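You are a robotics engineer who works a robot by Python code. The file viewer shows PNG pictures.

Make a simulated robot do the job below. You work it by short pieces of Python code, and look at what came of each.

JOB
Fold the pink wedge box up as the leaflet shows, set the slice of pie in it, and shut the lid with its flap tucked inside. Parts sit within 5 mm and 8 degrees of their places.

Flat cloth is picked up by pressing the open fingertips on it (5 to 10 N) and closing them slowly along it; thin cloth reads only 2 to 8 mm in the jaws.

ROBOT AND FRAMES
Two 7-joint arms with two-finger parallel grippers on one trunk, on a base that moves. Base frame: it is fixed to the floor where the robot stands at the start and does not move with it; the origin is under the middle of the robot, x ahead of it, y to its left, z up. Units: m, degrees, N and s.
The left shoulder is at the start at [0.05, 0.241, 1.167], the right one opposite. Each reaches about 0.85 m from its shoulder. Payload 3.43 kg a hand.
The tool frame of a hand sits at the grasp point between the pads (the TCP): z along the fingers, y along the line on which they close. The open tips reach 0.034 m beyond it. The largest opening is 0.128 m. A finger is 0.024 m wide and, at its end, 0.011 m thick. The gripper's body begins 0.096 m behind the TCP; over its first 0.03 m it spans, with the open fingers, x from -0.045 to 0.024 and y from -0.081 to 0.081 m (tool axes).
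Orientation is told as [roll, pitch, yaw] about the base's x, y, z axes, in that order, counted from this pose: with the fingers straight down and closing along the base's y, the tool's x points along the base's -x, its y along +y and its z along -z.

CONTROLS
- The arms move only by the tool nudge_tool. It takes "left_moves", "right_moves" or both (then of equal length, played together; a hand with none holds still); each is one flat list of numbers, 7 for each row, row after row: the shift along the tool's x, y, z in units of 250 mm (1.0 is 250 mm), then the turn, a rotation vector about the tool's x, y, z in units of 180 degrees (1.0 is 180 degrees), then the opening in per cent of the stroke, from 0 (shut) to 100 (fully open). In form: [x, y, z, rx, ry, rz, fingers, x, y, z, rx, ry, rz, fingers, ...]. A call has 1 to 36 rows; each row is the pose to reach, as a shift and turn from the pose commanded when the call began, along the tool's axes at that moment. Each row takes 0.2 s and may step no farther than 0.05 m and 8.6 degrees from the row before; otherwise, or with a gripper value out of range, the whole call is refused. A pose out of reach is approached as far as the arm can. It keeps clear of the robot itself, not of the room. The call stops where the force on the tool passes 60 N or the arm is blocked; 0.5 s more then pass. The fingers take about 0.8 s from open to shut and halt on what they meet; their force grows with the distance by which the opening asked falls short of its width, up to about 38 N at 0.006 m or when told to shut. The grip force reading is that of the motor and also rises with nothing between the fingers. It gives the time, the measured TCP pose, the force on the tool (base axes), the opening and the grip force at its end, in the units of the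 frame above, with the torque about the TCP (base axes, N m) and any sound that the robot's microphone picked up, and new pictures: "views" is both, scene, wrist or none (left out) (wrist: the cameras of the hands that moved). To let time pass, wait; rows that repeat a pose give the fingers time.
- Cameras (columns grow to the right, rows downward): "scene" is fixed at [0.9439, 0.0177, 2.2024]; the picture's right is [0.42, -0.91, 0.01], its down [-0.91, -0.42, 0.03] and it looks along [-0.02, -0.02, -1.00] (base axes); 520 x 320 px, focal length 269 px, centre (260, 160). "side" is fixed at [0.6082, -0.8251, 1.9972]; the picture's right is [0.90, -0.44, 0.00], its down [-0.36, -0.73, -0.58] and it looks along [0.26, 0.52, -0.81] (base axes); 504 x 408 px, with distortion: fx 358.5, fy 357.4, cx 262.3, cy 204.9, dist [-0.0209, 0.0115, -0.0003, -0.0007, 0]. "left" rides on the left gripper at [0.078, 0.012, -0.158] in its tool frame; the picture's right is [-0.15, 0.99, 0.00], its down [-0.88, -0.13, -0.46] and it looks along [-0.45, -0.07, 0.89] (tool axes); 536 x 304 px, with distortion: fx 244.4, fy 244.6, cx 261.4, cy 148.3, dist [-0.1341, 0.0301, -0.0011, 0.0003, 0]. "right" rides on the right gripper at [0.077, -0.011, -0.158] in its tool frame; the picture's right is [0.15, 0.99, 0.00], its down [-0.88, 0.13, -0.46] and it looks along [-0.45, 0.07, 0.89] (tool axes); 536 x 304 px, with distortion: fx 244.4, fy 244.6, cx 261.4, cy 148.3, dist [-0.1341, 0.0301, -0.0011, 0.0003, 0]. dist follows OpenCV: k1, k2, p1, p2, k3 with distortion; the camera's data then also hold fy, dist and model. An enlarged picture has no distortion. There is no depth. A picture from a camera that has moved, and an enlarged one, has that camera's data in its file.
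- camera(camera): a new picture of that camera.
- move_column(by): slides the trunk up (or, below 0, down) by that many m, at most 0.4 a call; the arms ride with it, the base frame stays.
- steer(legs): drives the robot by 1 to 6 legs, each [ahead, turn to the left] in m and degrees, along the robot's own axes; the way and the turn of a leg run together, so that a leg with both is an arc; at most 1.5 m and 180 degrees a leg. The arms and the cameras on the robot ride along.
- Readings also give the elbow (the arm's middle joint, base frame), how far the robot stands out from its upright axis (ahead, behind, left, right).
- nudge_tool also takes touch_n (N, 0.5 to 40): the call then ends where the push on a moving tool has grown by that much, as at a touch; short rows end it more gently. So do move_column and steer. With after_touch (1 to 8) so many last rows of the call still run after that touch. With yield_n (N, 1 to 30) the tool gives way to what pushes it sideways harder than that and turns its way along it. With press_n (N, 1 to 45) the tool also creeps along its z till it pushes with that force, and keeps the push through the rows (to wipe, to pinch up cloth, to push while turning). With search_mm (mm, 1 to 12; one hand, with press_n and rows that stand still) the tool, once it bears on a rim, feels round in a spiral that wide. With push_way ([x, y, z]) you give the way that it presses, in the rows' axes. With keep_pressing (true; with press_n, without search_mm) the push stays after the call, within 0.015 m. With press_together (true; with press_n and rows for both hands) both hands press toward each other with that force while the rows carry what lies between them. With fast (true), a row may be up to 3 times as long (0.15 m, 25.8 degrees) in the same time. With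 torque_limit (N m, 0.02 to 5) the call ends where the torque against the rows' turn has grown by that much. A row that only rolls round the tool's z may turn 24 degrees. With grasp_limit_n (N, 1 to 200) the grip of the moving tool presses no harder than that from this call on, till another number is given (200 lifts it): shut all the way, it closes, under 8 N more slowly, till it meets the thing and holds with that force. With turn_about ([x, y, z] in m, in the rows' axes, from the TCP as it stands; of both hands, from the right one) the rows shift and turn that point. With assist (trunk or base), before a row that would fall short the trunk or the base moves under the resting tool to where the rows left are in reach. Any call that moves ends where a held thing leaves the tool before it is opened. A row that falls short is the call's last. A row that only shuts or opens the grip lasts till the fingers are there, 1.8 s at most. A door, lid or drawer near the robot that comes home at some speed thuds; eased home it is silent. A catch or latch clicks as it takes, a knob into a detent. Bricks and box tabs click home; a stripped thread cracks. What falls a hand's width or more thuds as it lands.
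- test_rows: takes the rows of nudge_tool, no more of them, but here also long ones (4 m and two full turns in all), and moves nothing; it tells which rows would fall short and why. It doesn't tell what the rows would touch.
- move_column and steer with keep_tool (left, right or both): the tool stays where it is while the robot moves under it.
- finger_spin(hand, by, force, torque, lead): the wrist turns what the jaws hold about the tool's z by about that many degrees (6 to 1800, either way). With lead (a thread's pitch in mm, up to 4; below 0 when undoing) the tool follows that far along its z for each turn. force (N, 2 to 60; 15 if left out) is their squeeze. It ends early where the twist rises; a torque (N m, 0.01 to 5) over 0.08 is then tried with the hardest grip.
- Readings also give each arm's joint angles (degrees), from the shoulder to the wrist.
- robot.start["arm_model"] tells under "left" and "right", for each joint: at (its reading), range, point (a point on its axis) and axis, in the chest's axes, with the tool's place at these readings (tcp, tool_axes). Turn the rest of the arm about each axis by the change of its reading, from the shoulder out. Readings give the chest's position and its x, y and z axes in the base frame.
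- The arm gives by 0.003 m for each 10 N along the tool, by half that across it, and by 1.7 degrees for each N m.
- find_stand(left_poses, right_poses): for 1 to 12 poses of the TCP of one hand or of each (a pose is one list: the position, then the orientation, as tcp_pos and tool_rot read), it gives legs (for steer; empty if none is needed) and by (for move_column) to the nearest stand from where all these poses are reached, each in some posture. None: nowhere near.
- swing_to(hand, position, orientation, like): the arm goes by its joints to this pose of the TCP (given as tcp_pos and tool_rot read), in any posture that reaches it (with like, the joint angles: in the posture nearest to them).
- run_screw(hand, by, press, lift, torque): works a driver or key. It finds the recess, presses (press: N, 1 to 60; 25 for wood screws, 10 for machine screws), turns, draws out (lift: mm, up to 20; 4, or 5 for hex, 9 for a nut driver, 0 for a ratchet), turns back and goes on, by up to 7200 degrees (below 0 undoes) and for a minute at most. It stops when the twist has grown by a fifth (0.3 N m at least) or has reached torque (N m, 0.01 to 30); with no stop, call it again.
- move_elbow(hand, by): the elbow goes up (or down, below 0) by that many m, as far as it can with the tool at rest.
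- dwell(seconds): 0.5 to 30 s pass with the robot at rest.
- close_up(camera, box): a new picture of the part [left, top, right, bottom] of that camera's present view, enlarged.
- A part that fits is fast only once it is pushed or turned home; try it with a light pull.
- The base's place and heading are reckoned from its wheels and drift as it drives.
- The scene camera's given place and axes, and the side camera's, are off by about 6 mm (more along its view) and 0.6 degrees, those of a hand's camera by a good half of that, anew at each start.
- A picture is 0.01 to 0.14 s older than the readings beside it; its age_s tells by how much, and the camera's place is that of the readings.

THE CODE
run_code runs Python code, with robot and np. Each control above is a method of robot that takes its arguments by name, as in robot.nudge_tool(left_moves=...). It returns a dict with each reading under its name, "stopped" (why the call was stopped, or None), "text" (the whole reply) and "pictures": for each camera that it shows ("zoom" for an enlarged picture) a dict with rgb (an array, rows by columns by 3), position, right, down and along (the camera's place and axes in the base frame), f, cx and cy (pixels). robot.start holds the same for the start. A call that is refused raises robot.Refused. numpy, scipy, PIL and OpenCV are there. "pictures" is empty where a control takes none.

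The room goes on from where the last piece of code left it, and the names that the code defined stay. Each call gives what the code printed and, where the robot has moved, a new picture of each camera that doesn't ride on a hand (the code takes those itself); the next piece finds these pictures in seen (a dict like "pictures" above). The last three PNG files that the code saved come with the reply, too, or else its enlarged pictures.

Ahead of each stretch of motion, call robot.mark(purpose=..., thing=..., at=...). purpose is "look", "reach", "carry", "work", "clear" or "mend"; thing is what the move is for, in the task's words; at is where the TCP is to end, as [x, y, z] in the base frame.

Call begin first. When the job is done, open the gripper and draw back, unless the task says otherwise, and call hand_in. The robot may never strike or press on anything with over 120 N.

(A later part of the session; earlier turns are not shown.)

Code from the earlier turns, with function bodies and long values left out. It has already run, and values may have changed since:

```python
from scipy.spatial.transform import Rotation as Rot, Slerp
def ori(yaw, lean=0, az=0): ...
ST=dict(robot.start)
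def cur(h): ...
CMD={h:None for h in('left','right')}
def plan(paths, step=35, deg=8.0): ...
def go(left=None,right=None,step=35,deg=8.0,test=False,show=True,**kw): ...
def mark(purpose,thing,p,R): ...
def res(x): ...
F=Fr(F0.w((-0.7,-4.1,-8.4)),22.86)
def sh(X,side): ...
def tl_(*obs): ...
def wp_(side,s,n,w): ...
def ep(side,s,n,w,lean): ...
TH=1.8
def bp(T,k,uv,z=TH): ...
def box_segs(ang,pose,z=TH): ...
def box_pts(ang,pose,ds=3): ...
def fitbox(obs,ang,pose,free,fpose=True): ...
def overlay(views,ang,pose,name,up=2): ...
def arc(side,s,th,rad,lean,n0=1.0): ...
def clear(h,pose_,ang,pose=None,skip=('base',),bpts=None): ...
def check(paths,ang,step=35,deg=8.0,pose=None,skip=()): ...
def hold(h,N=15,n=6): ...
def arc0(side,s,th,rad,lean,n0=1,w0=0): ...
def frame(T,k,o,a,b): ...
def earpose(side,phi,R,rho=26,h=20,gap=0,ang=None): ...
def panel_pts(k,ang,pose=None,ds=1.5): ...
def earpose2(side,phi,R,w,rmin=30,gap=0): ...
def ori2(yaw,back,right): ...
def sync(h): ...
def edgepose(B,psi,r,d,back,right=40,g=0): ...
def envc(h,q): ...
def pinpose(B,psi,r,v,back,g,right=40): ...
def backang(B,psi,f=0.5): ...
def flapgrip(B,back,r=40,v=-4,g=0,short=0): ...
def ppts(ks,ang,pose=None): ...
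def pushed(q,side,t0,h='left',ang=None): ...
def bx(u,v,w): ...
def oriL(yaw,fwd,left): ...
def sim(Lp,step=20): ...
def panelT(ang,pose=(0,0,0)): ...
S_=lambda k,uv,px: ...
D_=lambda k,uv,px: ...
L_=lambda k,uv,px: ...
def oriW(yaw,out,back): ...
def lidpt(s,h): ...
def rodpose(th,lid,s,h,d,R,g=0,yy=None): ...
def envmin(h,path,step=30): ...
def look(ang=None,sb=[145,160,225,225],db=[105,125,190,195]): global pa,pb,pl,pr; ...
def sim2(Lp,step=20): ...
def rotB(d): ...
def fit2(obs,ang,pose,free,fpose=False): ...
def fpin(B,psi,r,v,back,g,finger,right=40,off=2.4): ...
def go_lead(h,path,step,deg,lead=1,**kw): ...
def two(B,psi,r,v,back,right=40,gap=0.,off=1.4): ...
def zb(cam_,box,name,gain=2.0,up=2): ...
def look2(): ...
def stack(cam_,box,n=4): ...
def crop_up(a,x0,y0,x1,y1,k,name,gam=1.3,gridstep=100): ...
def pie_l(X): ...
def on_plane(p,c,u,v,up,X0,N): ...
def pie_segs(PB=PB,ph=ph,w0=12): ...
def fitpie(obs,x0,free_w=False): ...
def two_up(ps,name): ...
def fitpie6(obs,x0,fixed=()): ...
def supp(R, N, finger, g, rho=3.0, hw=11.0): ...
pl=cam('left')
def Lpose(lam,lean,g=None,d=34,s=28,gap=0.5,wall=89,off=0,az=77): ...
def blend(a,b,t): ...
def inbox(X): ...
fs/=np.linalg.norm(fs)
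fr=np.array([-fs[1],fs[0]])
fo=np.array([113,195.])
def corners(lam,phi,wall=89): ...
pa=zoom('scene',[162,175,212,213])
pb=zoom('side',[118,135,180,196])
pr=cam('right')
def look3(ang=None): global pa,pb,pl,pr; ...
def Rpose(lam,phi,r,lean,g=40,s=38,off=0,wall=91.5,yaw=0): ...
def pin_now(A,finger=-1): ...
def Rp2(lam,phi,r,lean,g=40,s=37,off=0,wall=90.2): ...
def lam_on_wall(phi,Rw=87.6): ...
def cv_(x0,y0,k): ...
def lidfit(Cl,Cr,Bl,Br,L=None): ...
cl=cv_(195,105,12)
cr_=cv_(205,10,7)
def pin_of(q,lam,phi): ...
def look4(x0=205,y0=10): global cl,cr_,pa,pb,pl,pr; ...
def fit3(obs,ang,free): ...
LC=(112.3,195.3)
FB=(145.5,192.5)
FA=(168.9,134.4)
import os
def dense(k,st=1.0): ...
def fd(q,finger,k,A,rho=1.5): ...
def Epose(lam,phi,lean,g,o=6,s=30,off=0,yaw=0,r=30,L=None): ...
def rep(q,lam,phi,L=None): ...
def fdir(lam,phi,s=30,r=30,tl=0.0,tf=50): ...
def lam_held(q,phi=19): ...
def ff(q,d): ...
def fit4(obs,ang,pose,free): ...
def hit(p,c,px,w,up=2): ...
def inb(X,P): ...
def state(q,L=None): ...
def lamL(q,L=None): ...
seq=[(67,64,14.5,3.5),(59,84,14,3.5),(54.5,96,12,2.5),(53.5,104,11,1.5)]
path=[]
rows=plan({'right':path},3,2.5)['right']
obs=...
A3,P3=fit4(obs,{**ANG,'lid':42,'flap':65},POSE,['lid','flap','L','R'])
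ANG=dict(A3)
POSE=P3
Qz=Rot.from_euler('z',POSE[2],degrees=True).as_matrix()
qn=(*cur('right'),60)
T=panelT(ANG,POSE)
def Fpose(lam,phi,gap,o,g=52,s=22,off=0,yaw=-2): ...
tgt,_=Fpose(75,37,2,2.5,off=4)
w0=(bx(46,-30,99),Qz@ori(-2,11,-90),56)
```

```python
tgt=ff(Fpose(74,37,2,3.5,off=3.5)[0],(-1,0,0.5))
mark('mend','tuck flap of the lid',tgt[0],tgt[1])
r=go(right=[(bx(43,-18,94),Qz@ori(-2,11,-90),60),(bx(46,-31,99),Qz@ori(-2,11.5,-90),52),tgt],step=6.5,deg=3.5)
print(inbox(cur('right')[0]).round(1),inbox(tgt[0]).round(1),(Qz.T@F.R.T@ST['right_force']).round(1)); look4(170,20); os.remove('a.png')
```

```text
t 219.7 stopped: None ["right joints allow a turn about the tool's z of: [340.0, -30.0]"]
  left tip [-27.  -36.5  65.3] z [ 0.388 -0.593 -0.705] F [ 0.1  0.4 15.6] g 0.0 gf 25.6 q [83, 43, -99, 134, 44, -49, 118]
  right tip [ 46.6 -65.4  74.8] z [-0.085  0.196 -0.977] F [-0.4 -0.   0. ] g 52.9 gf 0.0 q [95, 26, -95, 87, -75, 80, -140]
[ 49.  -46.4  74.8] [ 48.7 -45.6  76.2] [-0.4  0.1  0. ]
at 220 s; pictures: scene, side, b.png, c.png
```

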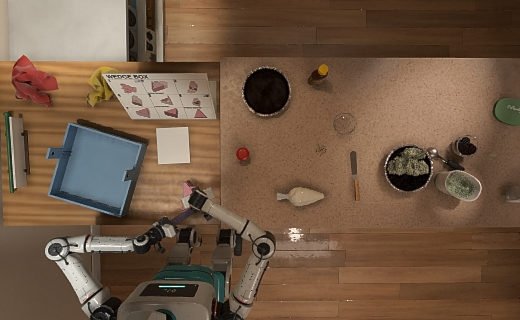

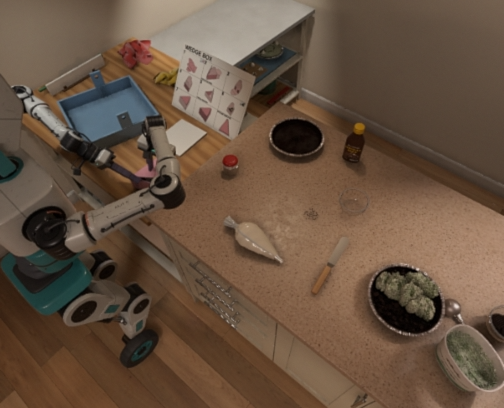

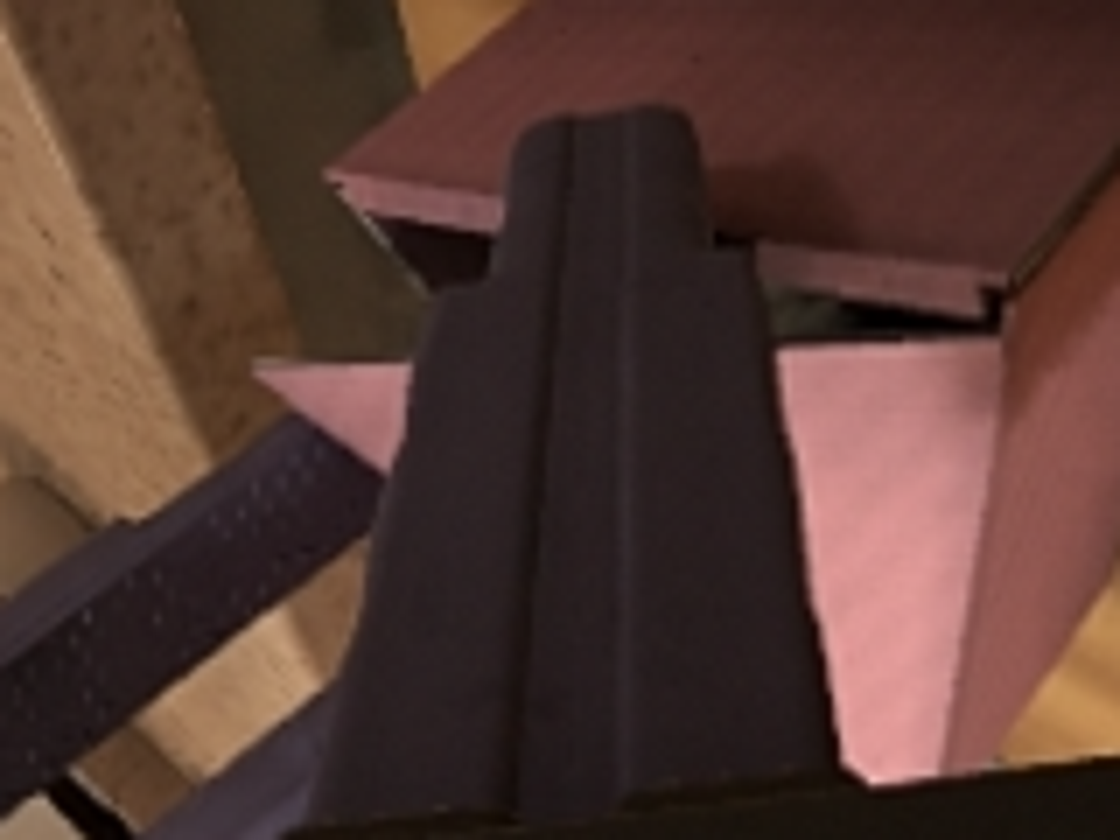

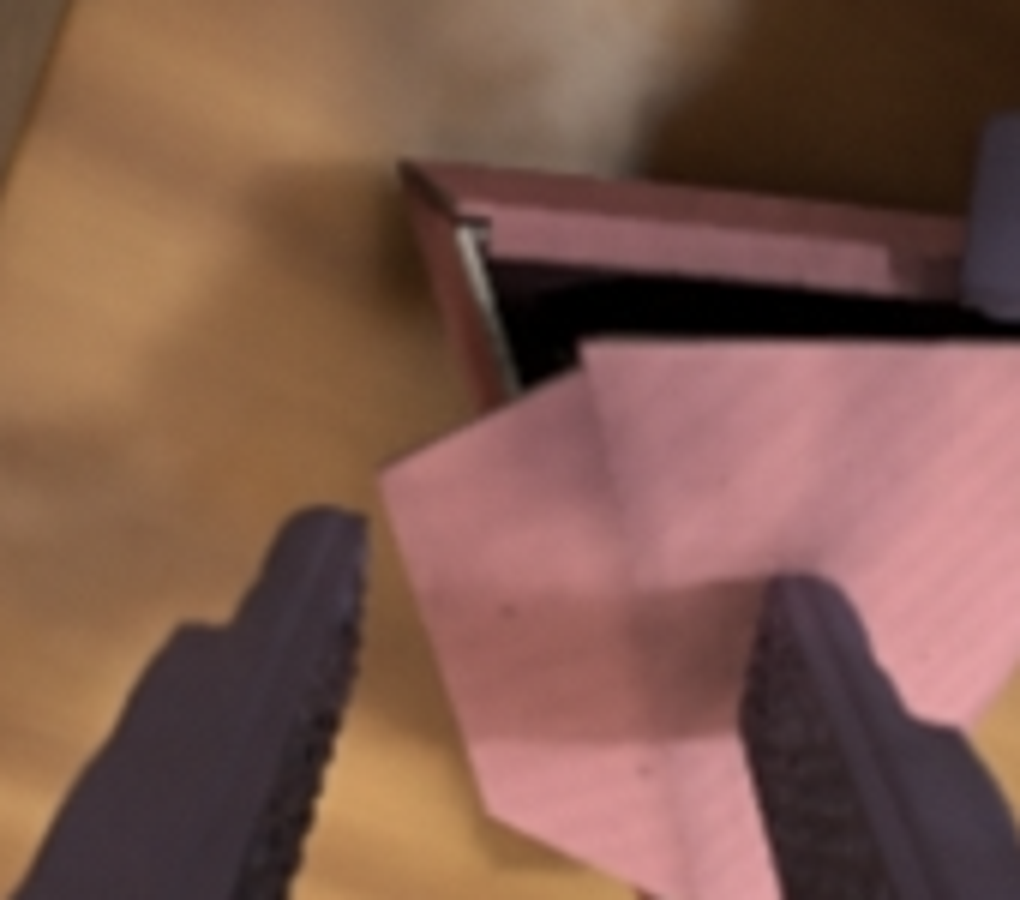

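```python
obs=[(pl,'left','lid',LC,0,cl(251,371)),(pr,'right','lid',LC,0,cr_(579,344)),(pr,'right','flap',FB,0,cr_(379,474)),(pr,'right','flap',FA,0,cr_(488,813)),
     (pr,'right','R',(24.4,-119.7),0.9,cr_(464,228)),(pr,'right','base',(0,-62),0,cr_(400,168)),(pl,'left','L',(24.2,119.2),0,cl(1012,297))]
A3=fit3(obs,{**ANG,'lid':72,'flap':42,'L':91.7},['lid','flap'])
qn=(*cur('right'),52.9); rep(qn,round(A3['lid'],1),round(A3['flap'],1),91.7)
T=panelT(A3,POSE); print([(s,((bp(T,'flap',fo+fs*s+fr*30,0)-qn[0])@qn[1]).round(1)) for s in(15,20,25)])
A4=fit3(obs[1:4],{**ANG,'lid':72,'flap':42,'L':91.7},['lid','flap','L'])
T=panelT(A4,POSE); print([(s,((bp(T,'flap',fo+fs*s+fr*30,0)-qn[0])@qn[1]).round(1)) for s in(15,20,25)])
two_up([pa,pb],'a.png'); zb('right',[210,60,310,165],'b.png',1.5)
```

```text
{'lid': 72.3, 'flap': 35.0} [0.9 1.  0.4 0.6 1.  0.8 0.6]
(np.float64(72.3), np.float64(35.0)) [ 49.  -46.4  74.8] Rf: flap 2.3 wall 25.7 | Lf: lid 2.4 | A,B [(-25.6, 2.0), (-24.3, 14.5)] hh 39.1
[(15, array([ 17.5, -26.6,  -8.8])), (20, array([ 13.1, -24.9,  -7.5])), (25, array([  8.6, -23.1,  -6.1]))]
{'lid': 70.2, 'flap': 35.2, 'L': 93.2} [0.5 0.3 0.1]
[(15, array([ 18.1, -27.8, -10.1])), (20, array([ 13.7, -26. ,  -8.7])), (25, array([  9.2, -24.3,  -7.3]))]
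at 220 s; pictures: a.png, b.png
```

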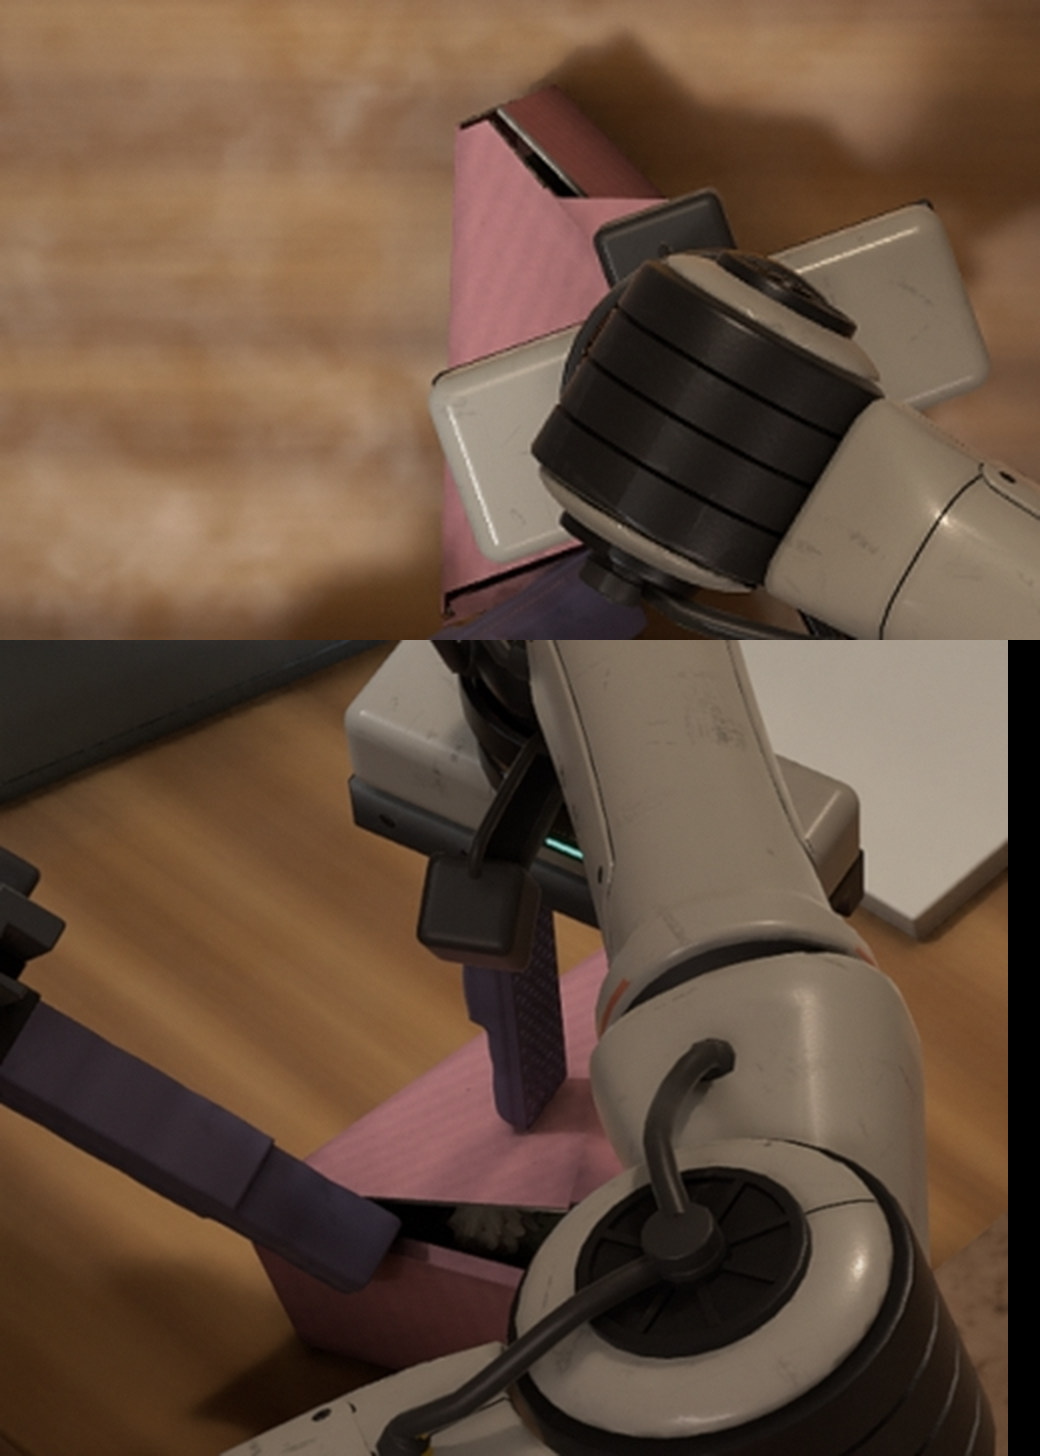

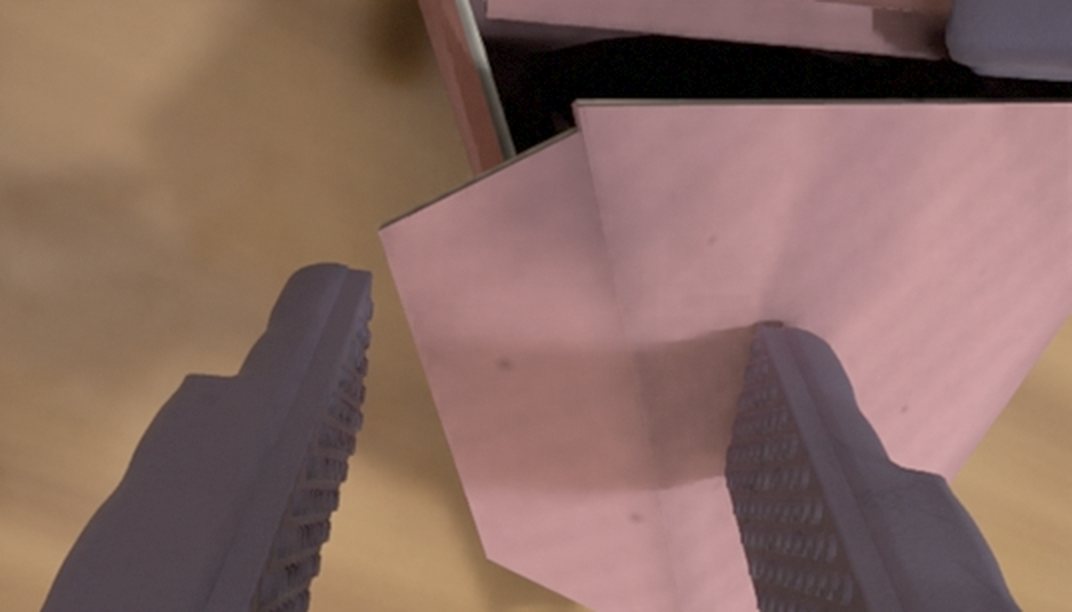

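```python
path=[]
for lam,phi,gap,o,d,st in[(74.5,36,2,4.5,(-0.5,1,1),3),(70,52,2.6,4.8,(-1,2.5,0.7),3),(64,68,3,5,(-1,2.5,0.7),3.5),(57,84,3,5.2,(-1,2.5,0.7),3.5),(53.5,95,3,5.4,(-1,2.5,0.7),3),(53,102,3,5.5,(-1,2.5,0.7),1.8)]:
    q,m=Fpose(lam,phi,gap,o,g=53,s=21.5); print(m,end=' '); rep(q,lam,phi)
    path.append((ff(q,d)[0],Qz@ori(-2,m+1,-90),52,st))
mark('work','tuck flap of the lid',path[-1][0],path[-1][1])
rows=plan({'right':path},3,2.5)['right']; print(len(rows))
r=go(right=path,step=3,deg=2.5,touch_n=12)
print(inbox(cur('right')[0]).round(1),inbox(path[-1][0]).round(1),(Qz.T@F.R.T@ST['right_force']).round(1)); look4(170,20)
```

```text
11.7 (74.5, 36) [ 49.5 -42.   74.5] Rf: flap 0.3 wall 22.2 | Lf: lid 2.5 | A,B [(-23.7, 1.5), (-22.4, 14.0)] hh 38.4
16.0 (70, 52) [ 46.9 -37.7  77.5] Rf: flap 0.2 wall 17.9 | Lf: lid 3.1 | A,B [(-19.5, -0.4), (-17.5, 15.6)] hh 36.9
16.9 (64, 68) [ 43.9 -31.5  82.4] Rf: flap 0.2 wall 15.9 | Lf: lid 3.7 | A,B [(-13.8, 0.4), (-10.6, 20.7)] hh 34.9
13.8 (57, 84) [ 41.1 -23.3  87.7] Rf: flap 0.2 wall 19.4 | Lf: lid 3.6 | A,B [(-6.8, 3.2), (-1.9, 28.3)] hh 32.3
11.1 (53.5, 95) [ 39.2 -17.3  89.3] Rf: flap 0.2 wall 21.3 | Lf: lid 3.6 | A,B [(-1.4, 4.3), (4.5, 31.6)] hh 29.9
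10.1 (53, 102) [ 37.7 -14.   88.3] Rf: flap 0.2 wall 20.8 | Lf: lid 3.6 | A,B [(2.1, 3.5), (8.2, 31.2)] hh 27.8
18
t 223.8 stopped: None ["right joints allow a turn about the tool's z of: [330.0, -40.0]"]
  left tip [-27.3 -36.6  65.3] z [ 0.387 -0.594 -0.706] F [-0.5 -0.6 15.9] g 0.0 gf 26.4 q [83, 43, -99, 134, 44, -49, 118]
  right tip [ 24.8 -38.4  88.3] z [-0.077  0.168 -0.983] F [ 0.3 -0.3  1.1] g 51.4 gf 1.3 q [97, 22, -95, 90, -75, 81, -133]
[ 39.3 -13.1  88.3] [ 36.7 -11.5  89. ] [ 0.1 -0.4  1.1]
at 224 s; pictures: scene, side, a.png, b.png, c.png
```

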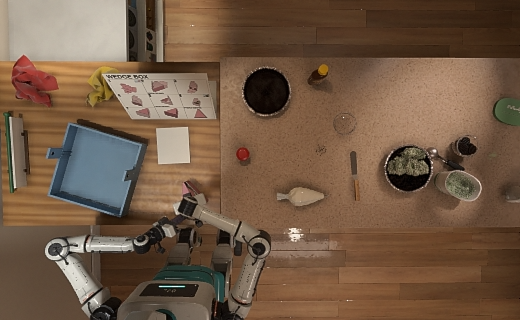

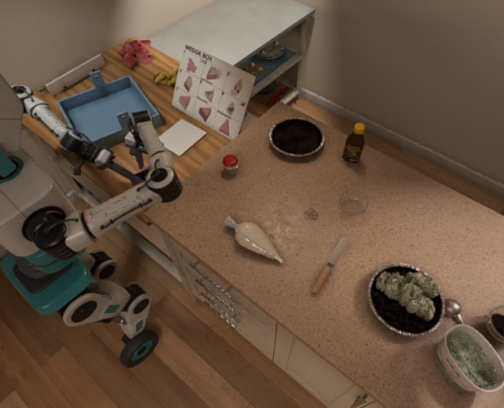

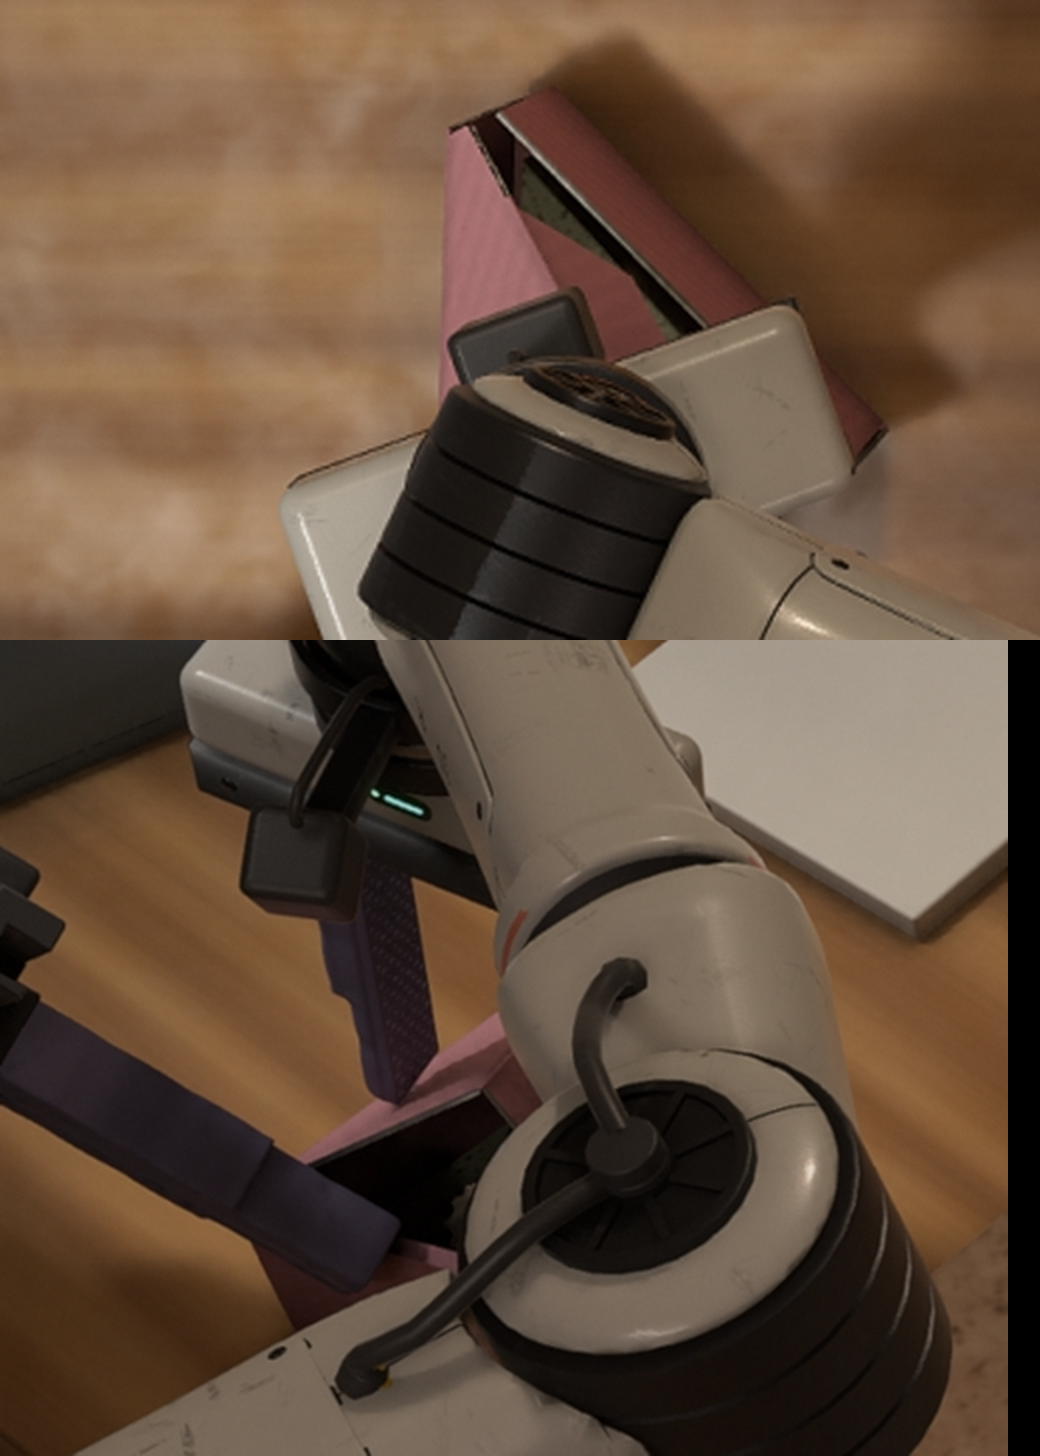

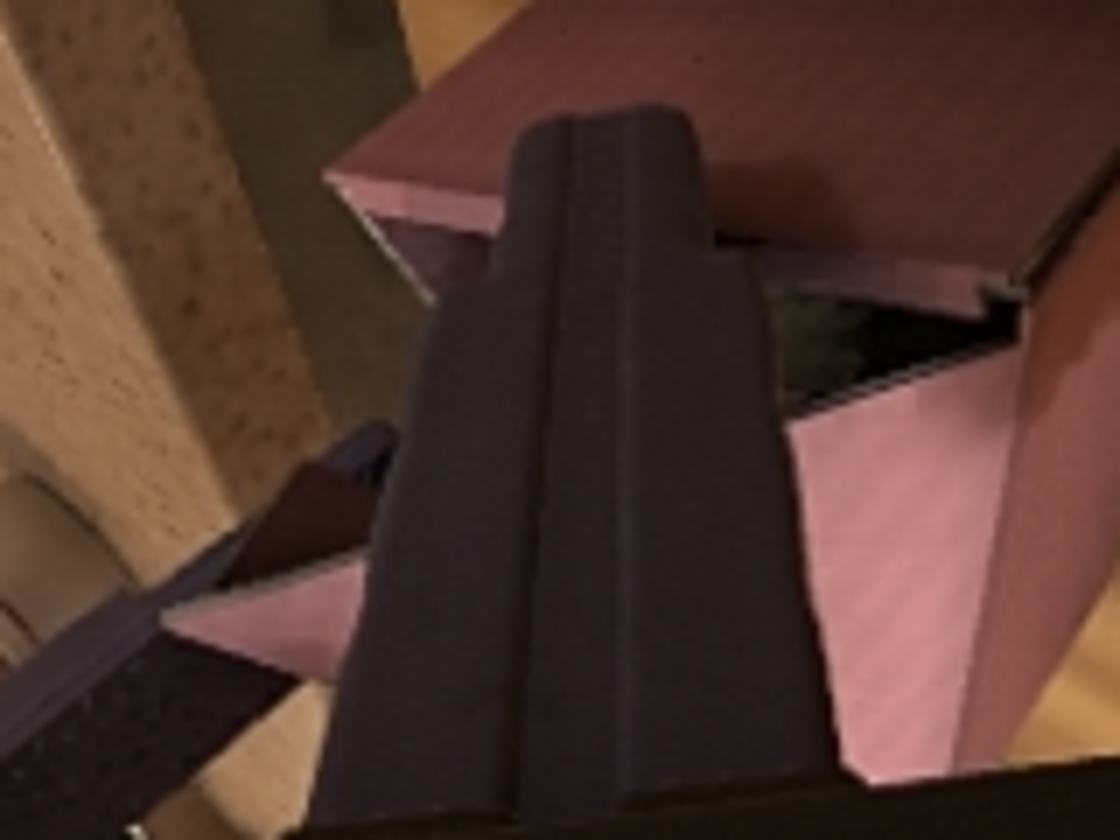

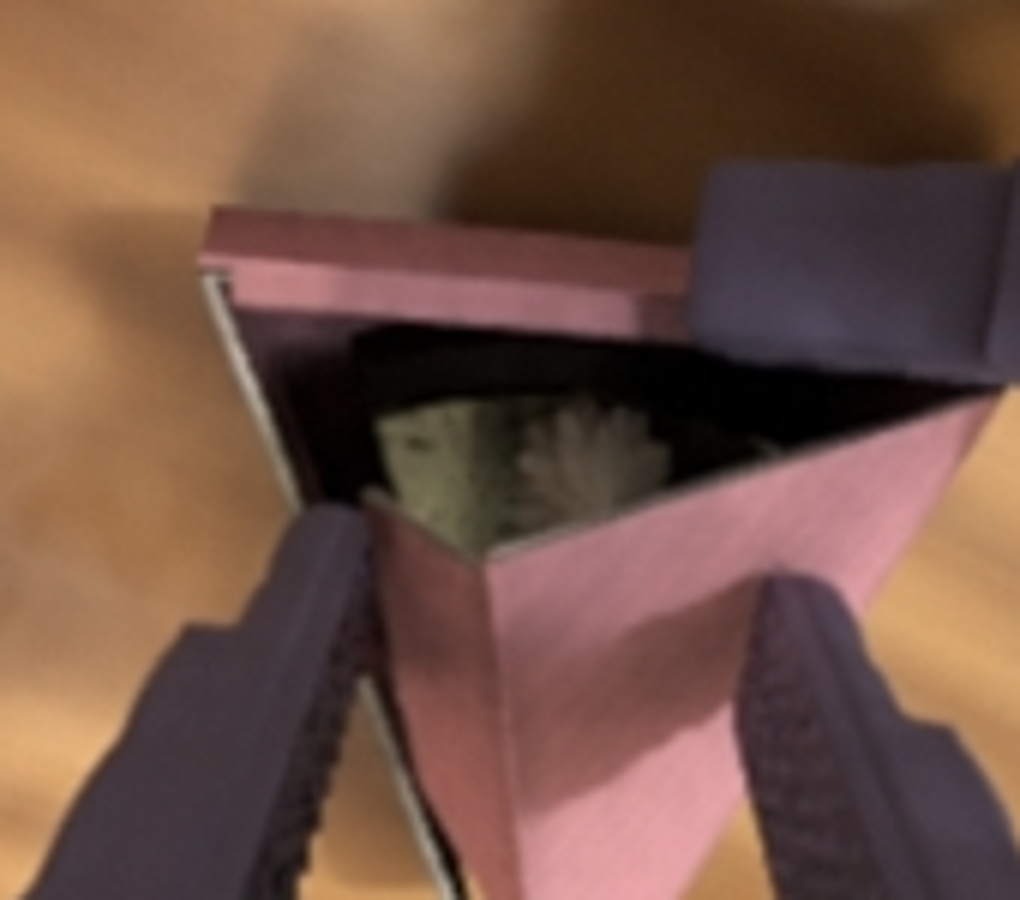

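```python
obs=[(pl,'left','lid',LC,0,cl(158,622)),(pl,'left','flap',FB,TH,cl(305,462)),(pa,'scene','flap',FA,0,(628,275)),(pb,'side','lid',LC,0,(481,1088-640)),
     (pr,'right','lid',LC,0,cr_(488,562)),(pr,'right','flap',FB,0,cr_(362,496)),(pr,'right','flap',FA,0,cr_(418,790)),
     (pa,'scene','R',(154.4,-64.7),0.9,(499,113)),(pa,'scene','L',(154.2,64.2),0,(446,132)),
     (pr,'right','R',(24.4,-119.7),0.9,cr_(210,279)),(pl,'left','L',(24.2,119.2),0,cl(1031,305))]
A3=fit3(obs,{**ANG,'lid':50,'flap':98},['lid','flap','L','R'])
qn=(*cur('right'),51.4); ANG=dict(A3); rep(qn,round(A3['lid'],1),round(A3['flap'],1))
T=panelT(A3,POSE); print([(s,((bp(T,'flap',fo+fs*s+fr*30,0)-qn[0])@qn[1]).round(1)) for s in(15,20,25)])
z1=zb('scene',[184,180,198,196],'a.png',1.6); z2=zb('right',[205,95,275,185],'b.png',1.8); z2['st']=dict(ST)
```

```text
{'lid': 50.3, 'flap': 99.9, 'L': 89.3, 'R': 89.5} [1.4 0.7 1.9 1.  1.5 0.7 1.3 0.1 0.2 0.3 0.7]
(np.float64(50.3), np.float64(99.9)) [ 39.3 -13.1  88.3] Rf: flap 0.2 wall 20.6 | Lf: lid 1.6 | A,B [(2.8, 6.6), (10.4, 36.0)] hh 29.7
[(15, array([ 17.5, -27. , -15.9])), (20, array([ 13.3, -26.1, -13.5])), (25, array([  9.1, -25.2, -11. ]))]
at 224 s; pictures: a.png, b.png
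```

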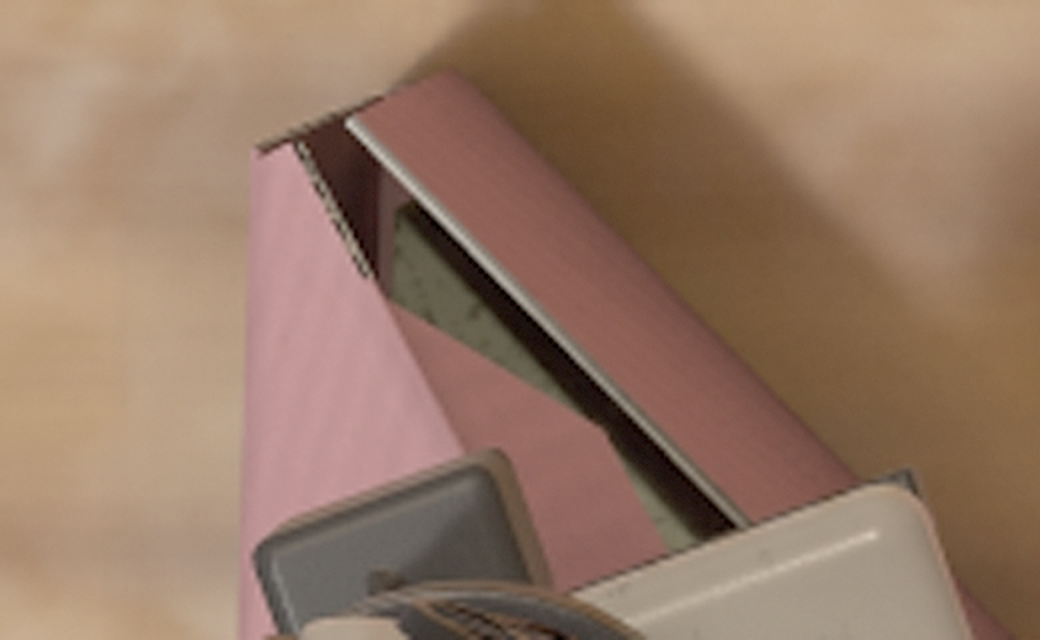

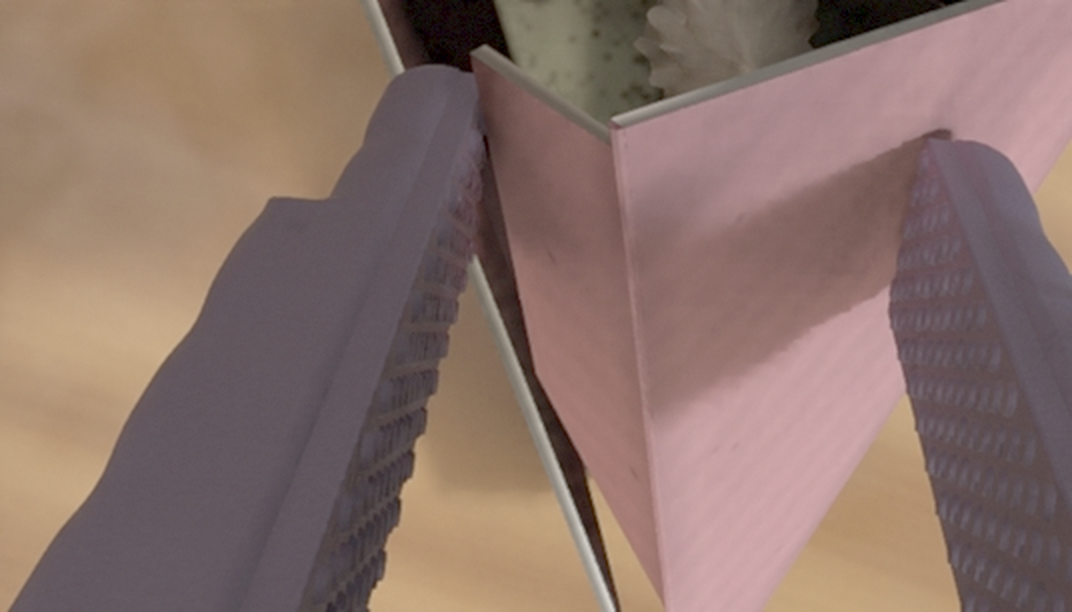

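```python
path=[]
for lam,phi,gap,o in[(53.5,103.5,1.2,10),(59,104,1.2,9.5),(63.5,103,1.2,6.5)]:
    q,m=Fpose(lam,phi,gap,o,g=51.5,s=22); print(m,end=' '); rep(q,lam,phi)
    path.append((ff(q,(-2.3,1.6,0.3))[0],Qz@ori(-2,m+0.5,-90),52,2.5))
mark('work','tuck flap of the lid',path[-1][0],path[-1][1])
rows=plan({'right':path},3,2.5)['right']; print(len(rows))
r=go(right=path,step=3,deg=2.5,touch_n=10)
print(inbox(cur('right')[0]).round(1),inbox(path[-1][0]).round(1),(Qz.T@F.R.T@ST['right_force']).round(1)); look4(170,30)
```

```text
13.2 (53.5, 103.5) [ 37.9 -12.6  84.3] Rf: flap 0.2 wall 15.1 | Lf: lid 1.7 | A,B [(4.4, 3.0), (10.9, 30.5)] hh 27.6
17.9 (59, 104) [ 36.9 -14.2  78.8] Rf: flap 0.2 wall 6.7 | Lf: lid 1.8 | A,B [(4.6, -2.2), (9.3, 21.7)] hh 26.1
19.3 (63.5, 103) [ 36.6 -16.7  75.4] Rf: flap 0.2 wall 2.6 | Lf: lid 1.7 | A,B [(4.2, -6.3), (7.7, 14.6)] hh 25.5
8
t 225.9 stopped: None ["right joints allow a turn about the tool's z of: [340.0, -30.0]"]
  left tip [-27.1 -36.5  65.3] z [ 0.388 -0.593 -0.705] F [-0.1  0.1 15. ] g 0.0 gf 25.8 q [84, 43, -99, 134, 44, -49, 118]
  right tip [ 22.6 -42.9  74.7] z [-0.133  0.308 -0.942] F [-0.7  0.6  1.2] g 51.7 gf 2.4 q [93, 28, -94, 91, -72, 75, -140]
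[ 35.5 -16.4  74.7] [ 34.3 -15.1  75.7] [-0.4  0.9  1.2]
at 226 s; pictures: scene, side, a.png, b.png, c.png
```

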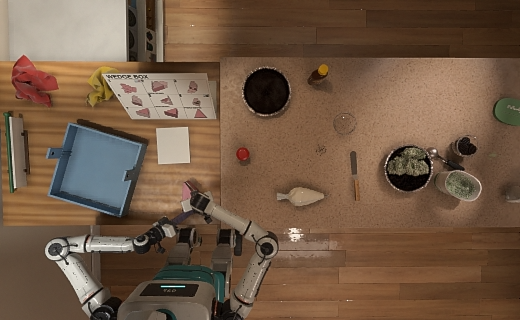

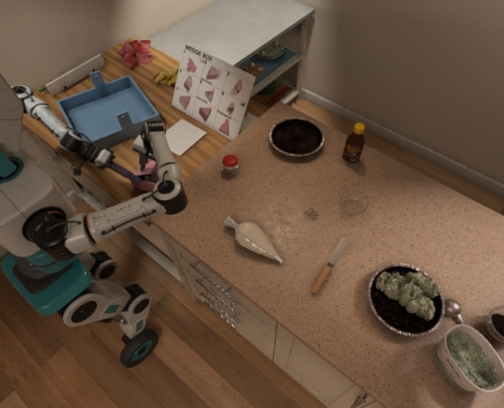

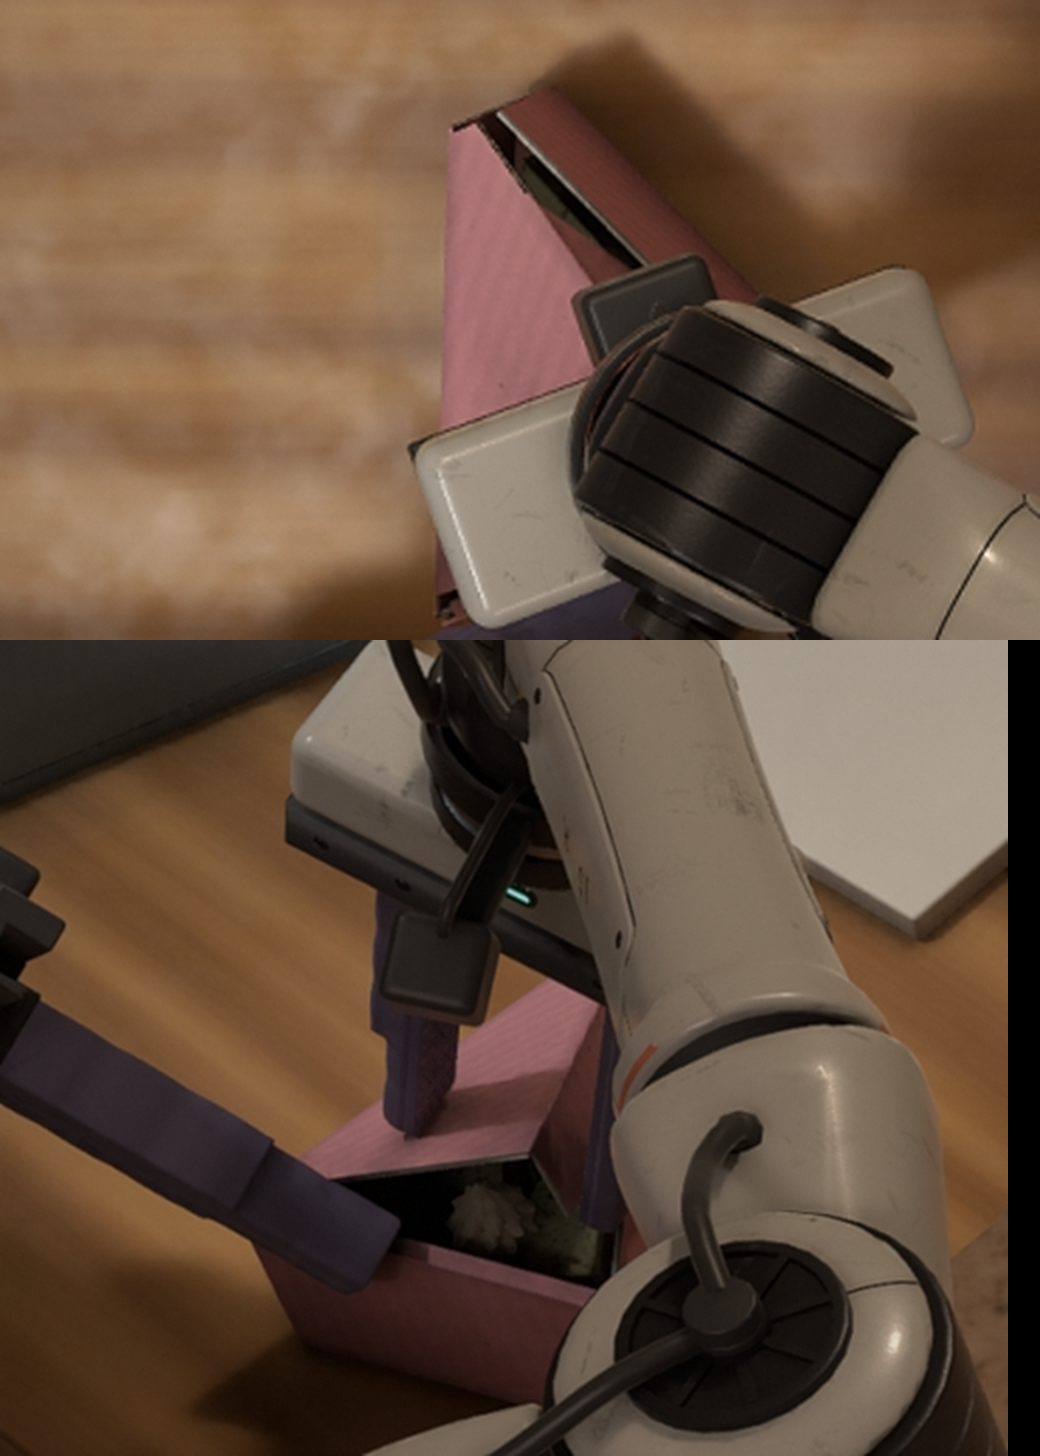

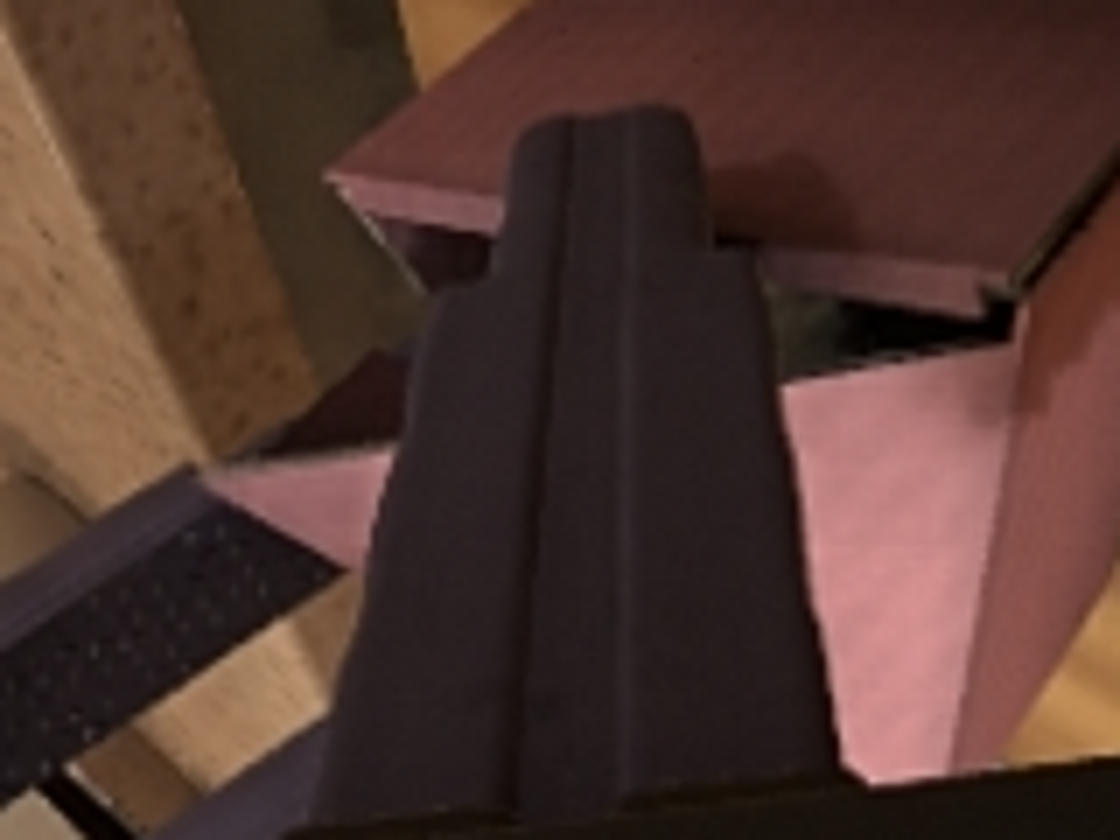

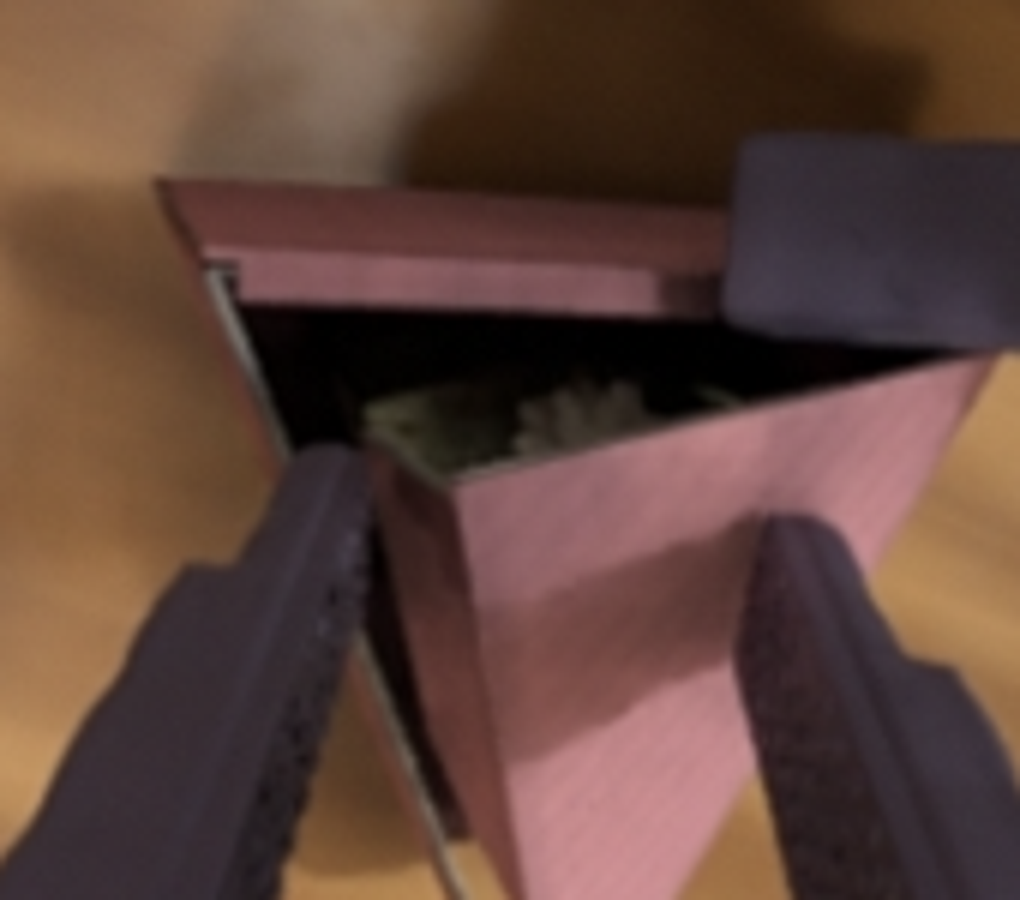

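```python
obs=[(pl,'left','lid',LC,0,cl(200,482)),(pl,'left','flap',FB,TH,cl(375,350)),(pb,'side','lid',LC,0,(532,1153-640)),
     (pr,'right','lid',LC,0,cr_(455,488)),(pr,'right','flap',FB,0,cr_(360,428)),(pr,'right','flap',FA,0,cr_(424,735)),
     (pa,'scene','R',(154.4,-64.7),0.9,(499,113)),(pa,'scene','L',(154.2,64.2),0,(448,131)),
     (pr,'right','R',(24.4,-119.7),0.9,cr_(213,271)),(pl,'left','L',(24.2,119.2),0,cl(1027,303))]
A3=fit3(obs,{**ANG,'lid':63,'flap':103},['lid','flap','L','R'])
qn=(*cur('right'),51.7); ANG=dict(A3); rep(qn,round(A3['lid'],1),round(A3['flap'],1))
def Lp(lam,u,v,lean,g=52,gap=1.5,yaw=-2):
    R=Qz@ori(yaw,lean,-90); p=bx(u,v,70)-R@[0,g/2,-2.5]; T=panelT({**ANG,'lid':lam},POSE); n=T['lid'][0][:,2]
    c=min((T['lid'][1]-p-R@[x,g/2+y,-2.5])@n for x in(-11.5,11.5) for y in(0.3,9))
    return (p+[0,0,(gap-c)/-n[2]],R,g)
def phi_wall(lam): return next(p for p in np.arange(60,120,0.5) if corners(lam,p,ANG['L'])[0][0]>=0)
for lam,u,v,lean in[(67,36,5,17),(70,37,-4,17),(75,38,-16,14),(83,39,-24,8),(90,39,-26,3)]:
    rep(Lp(lam,u,v,lean),lam,float(phi_wall(lam)))
```

```text
{'lid': 61.3, 'flap': 104.0, 'L': 90.7, 'R': 89.6} [0.6 0.3 1.5 0.8 1.1 0.7 0.1 1.1 0.7 0.6]
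(np.float64(61.3), np.float64(104.0)) [ 35.5 -16.4  74.7] Rf: flap -0.1 wall 1.6 | Lf: lid 1.2 | A,B [(3.6, -5.6), (7.3, 15.9)] hh 24.2
(67, 96.5) [ 35.1 -19.1  72.7] Rf: flap -2.9 wall 1.2 | Lf: lid 2.0 | A,B [(0.2, -10.4), (2.5, 7.1)] hh 22.9
(70, 95.5) [ 36.1 -28.1  72.9] Rf: flap 4.5 wall 4.0 | Lf: lid 2.0 | A,B [(0.0, -13.2), (1.8, 2.1)] hh 24.5
(75, 94.0) [ 37.1 -40.6  72.2] Rf: flap 16.6 wall 13.7 | Lf: lid 2.0 | A,B [(0.1, -17.8), (1.1, -6.3)] hh 26.3
(83, 90.0) [ 38.1 -49.4  66.9] Rf: flap 24.9 wall 21.4 | Lf: lid 1.8 | A,B [(0.0, -25.1), (0.1, -19.6)] hh 29.4
(90, 85.5) [ 38.1 -51.8  61. ] Rf: flap 27.2 wall 23.3 | Lf: lid 1.6 | A,B [(-0.0, -31.2), (-0.2, -31.2)] hh 30.6
at 226 s; pictures: none, as the robot has not moved
```

```python
path=[]
for lam,u,v,lean,st in[(65.5,36,2,17.5,3),(69.5,37,-6,17,4),(75,38,-16,14,4),(83,39,-24,8,3.5),(89.3,39,-25,3.5,2)]:
    q=Lp(lam,u,v,lean); rep(q,lam,float(phi_wall(lam))); path.append((*ff(q,(-1,1.2,0.6)),st))
mark('work','lid of the box',path[-1][0],path[-1][1])
rows=plan({'right':path},3,2.5)['right']; print(len(rows))
r=go(right=path,step=3,deg=2.5,touch_n=12)
print(inbox(cur('right')[0]).round(1),inbox(path[-1][0]).round(1),(Qz.T@F.R.T@ST['right_force']).round(1)); look4(190,30)
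```

```text
(65.5, 96.5) [ 35.1 -22.   75. ] Rf: flap -1.2 wall 3.7 | Lf: lid 2.1 | A,B [(-0.0, -8.9), (2.7, 9.6)] hh 24.1
(69.5, 95.5) [ 36.1 -30.1  74.1] Rf: flap 6.4 wall 5.8 | Lf: lid 2.1 | A,B [(-0.0, -12.7), (1.8, 3.0)] hh 25.1
(75, 94.0) [ 37.1 -40.6  72.2] Rf: flap 16.6 wall 13.7 | Lf: lid 2.0 | A,B [(0.1, -17.8), (1.1, -6.3)] hh 26.3
(83, 90.0) [ 38.1 -49.4  66.9] Rf: flap 24.9 wall 21.4 | Lf: lid 1.8 | A,B [(0.0, -25.1), (0.1, -19.6)] hh 29.4
(89.3, 86.0) [ 38.1 -50.8  61.5] Rf: flap 26.3 wall 22.3 | Lf: lid 1.6 | A,B [(-0.0, -30.6), (-0.1, -30.1)] hh 30.1
14
t 229.0 stopped: None ["right joints allow a turn about the tool's z of: [330.0, -40.0]"]
  left tip [-27.  -36.6  65.3] z [ 0.388 -0.593 -0.705] F [ 0.6 -0.8 13.9] g 0.0 gf 25.4 q [84, 43, -99, 134, 44, -49, 118]
  right tip [ 38.9 -74.8  58.8] z [-0.026  0.048 -0.999] F [ 0.3 -0.1  0.3] g 51.2 gf 0.0 q [98, 22, -100, 91, -80, 82, -133]
[ 38.2 -52.1  58.8] [ 37.1 -49.6  62.1] [ 0.2 -0.2  0.3]
at 229 s; pictures: scene, side, a.png, b.png, c.png
```

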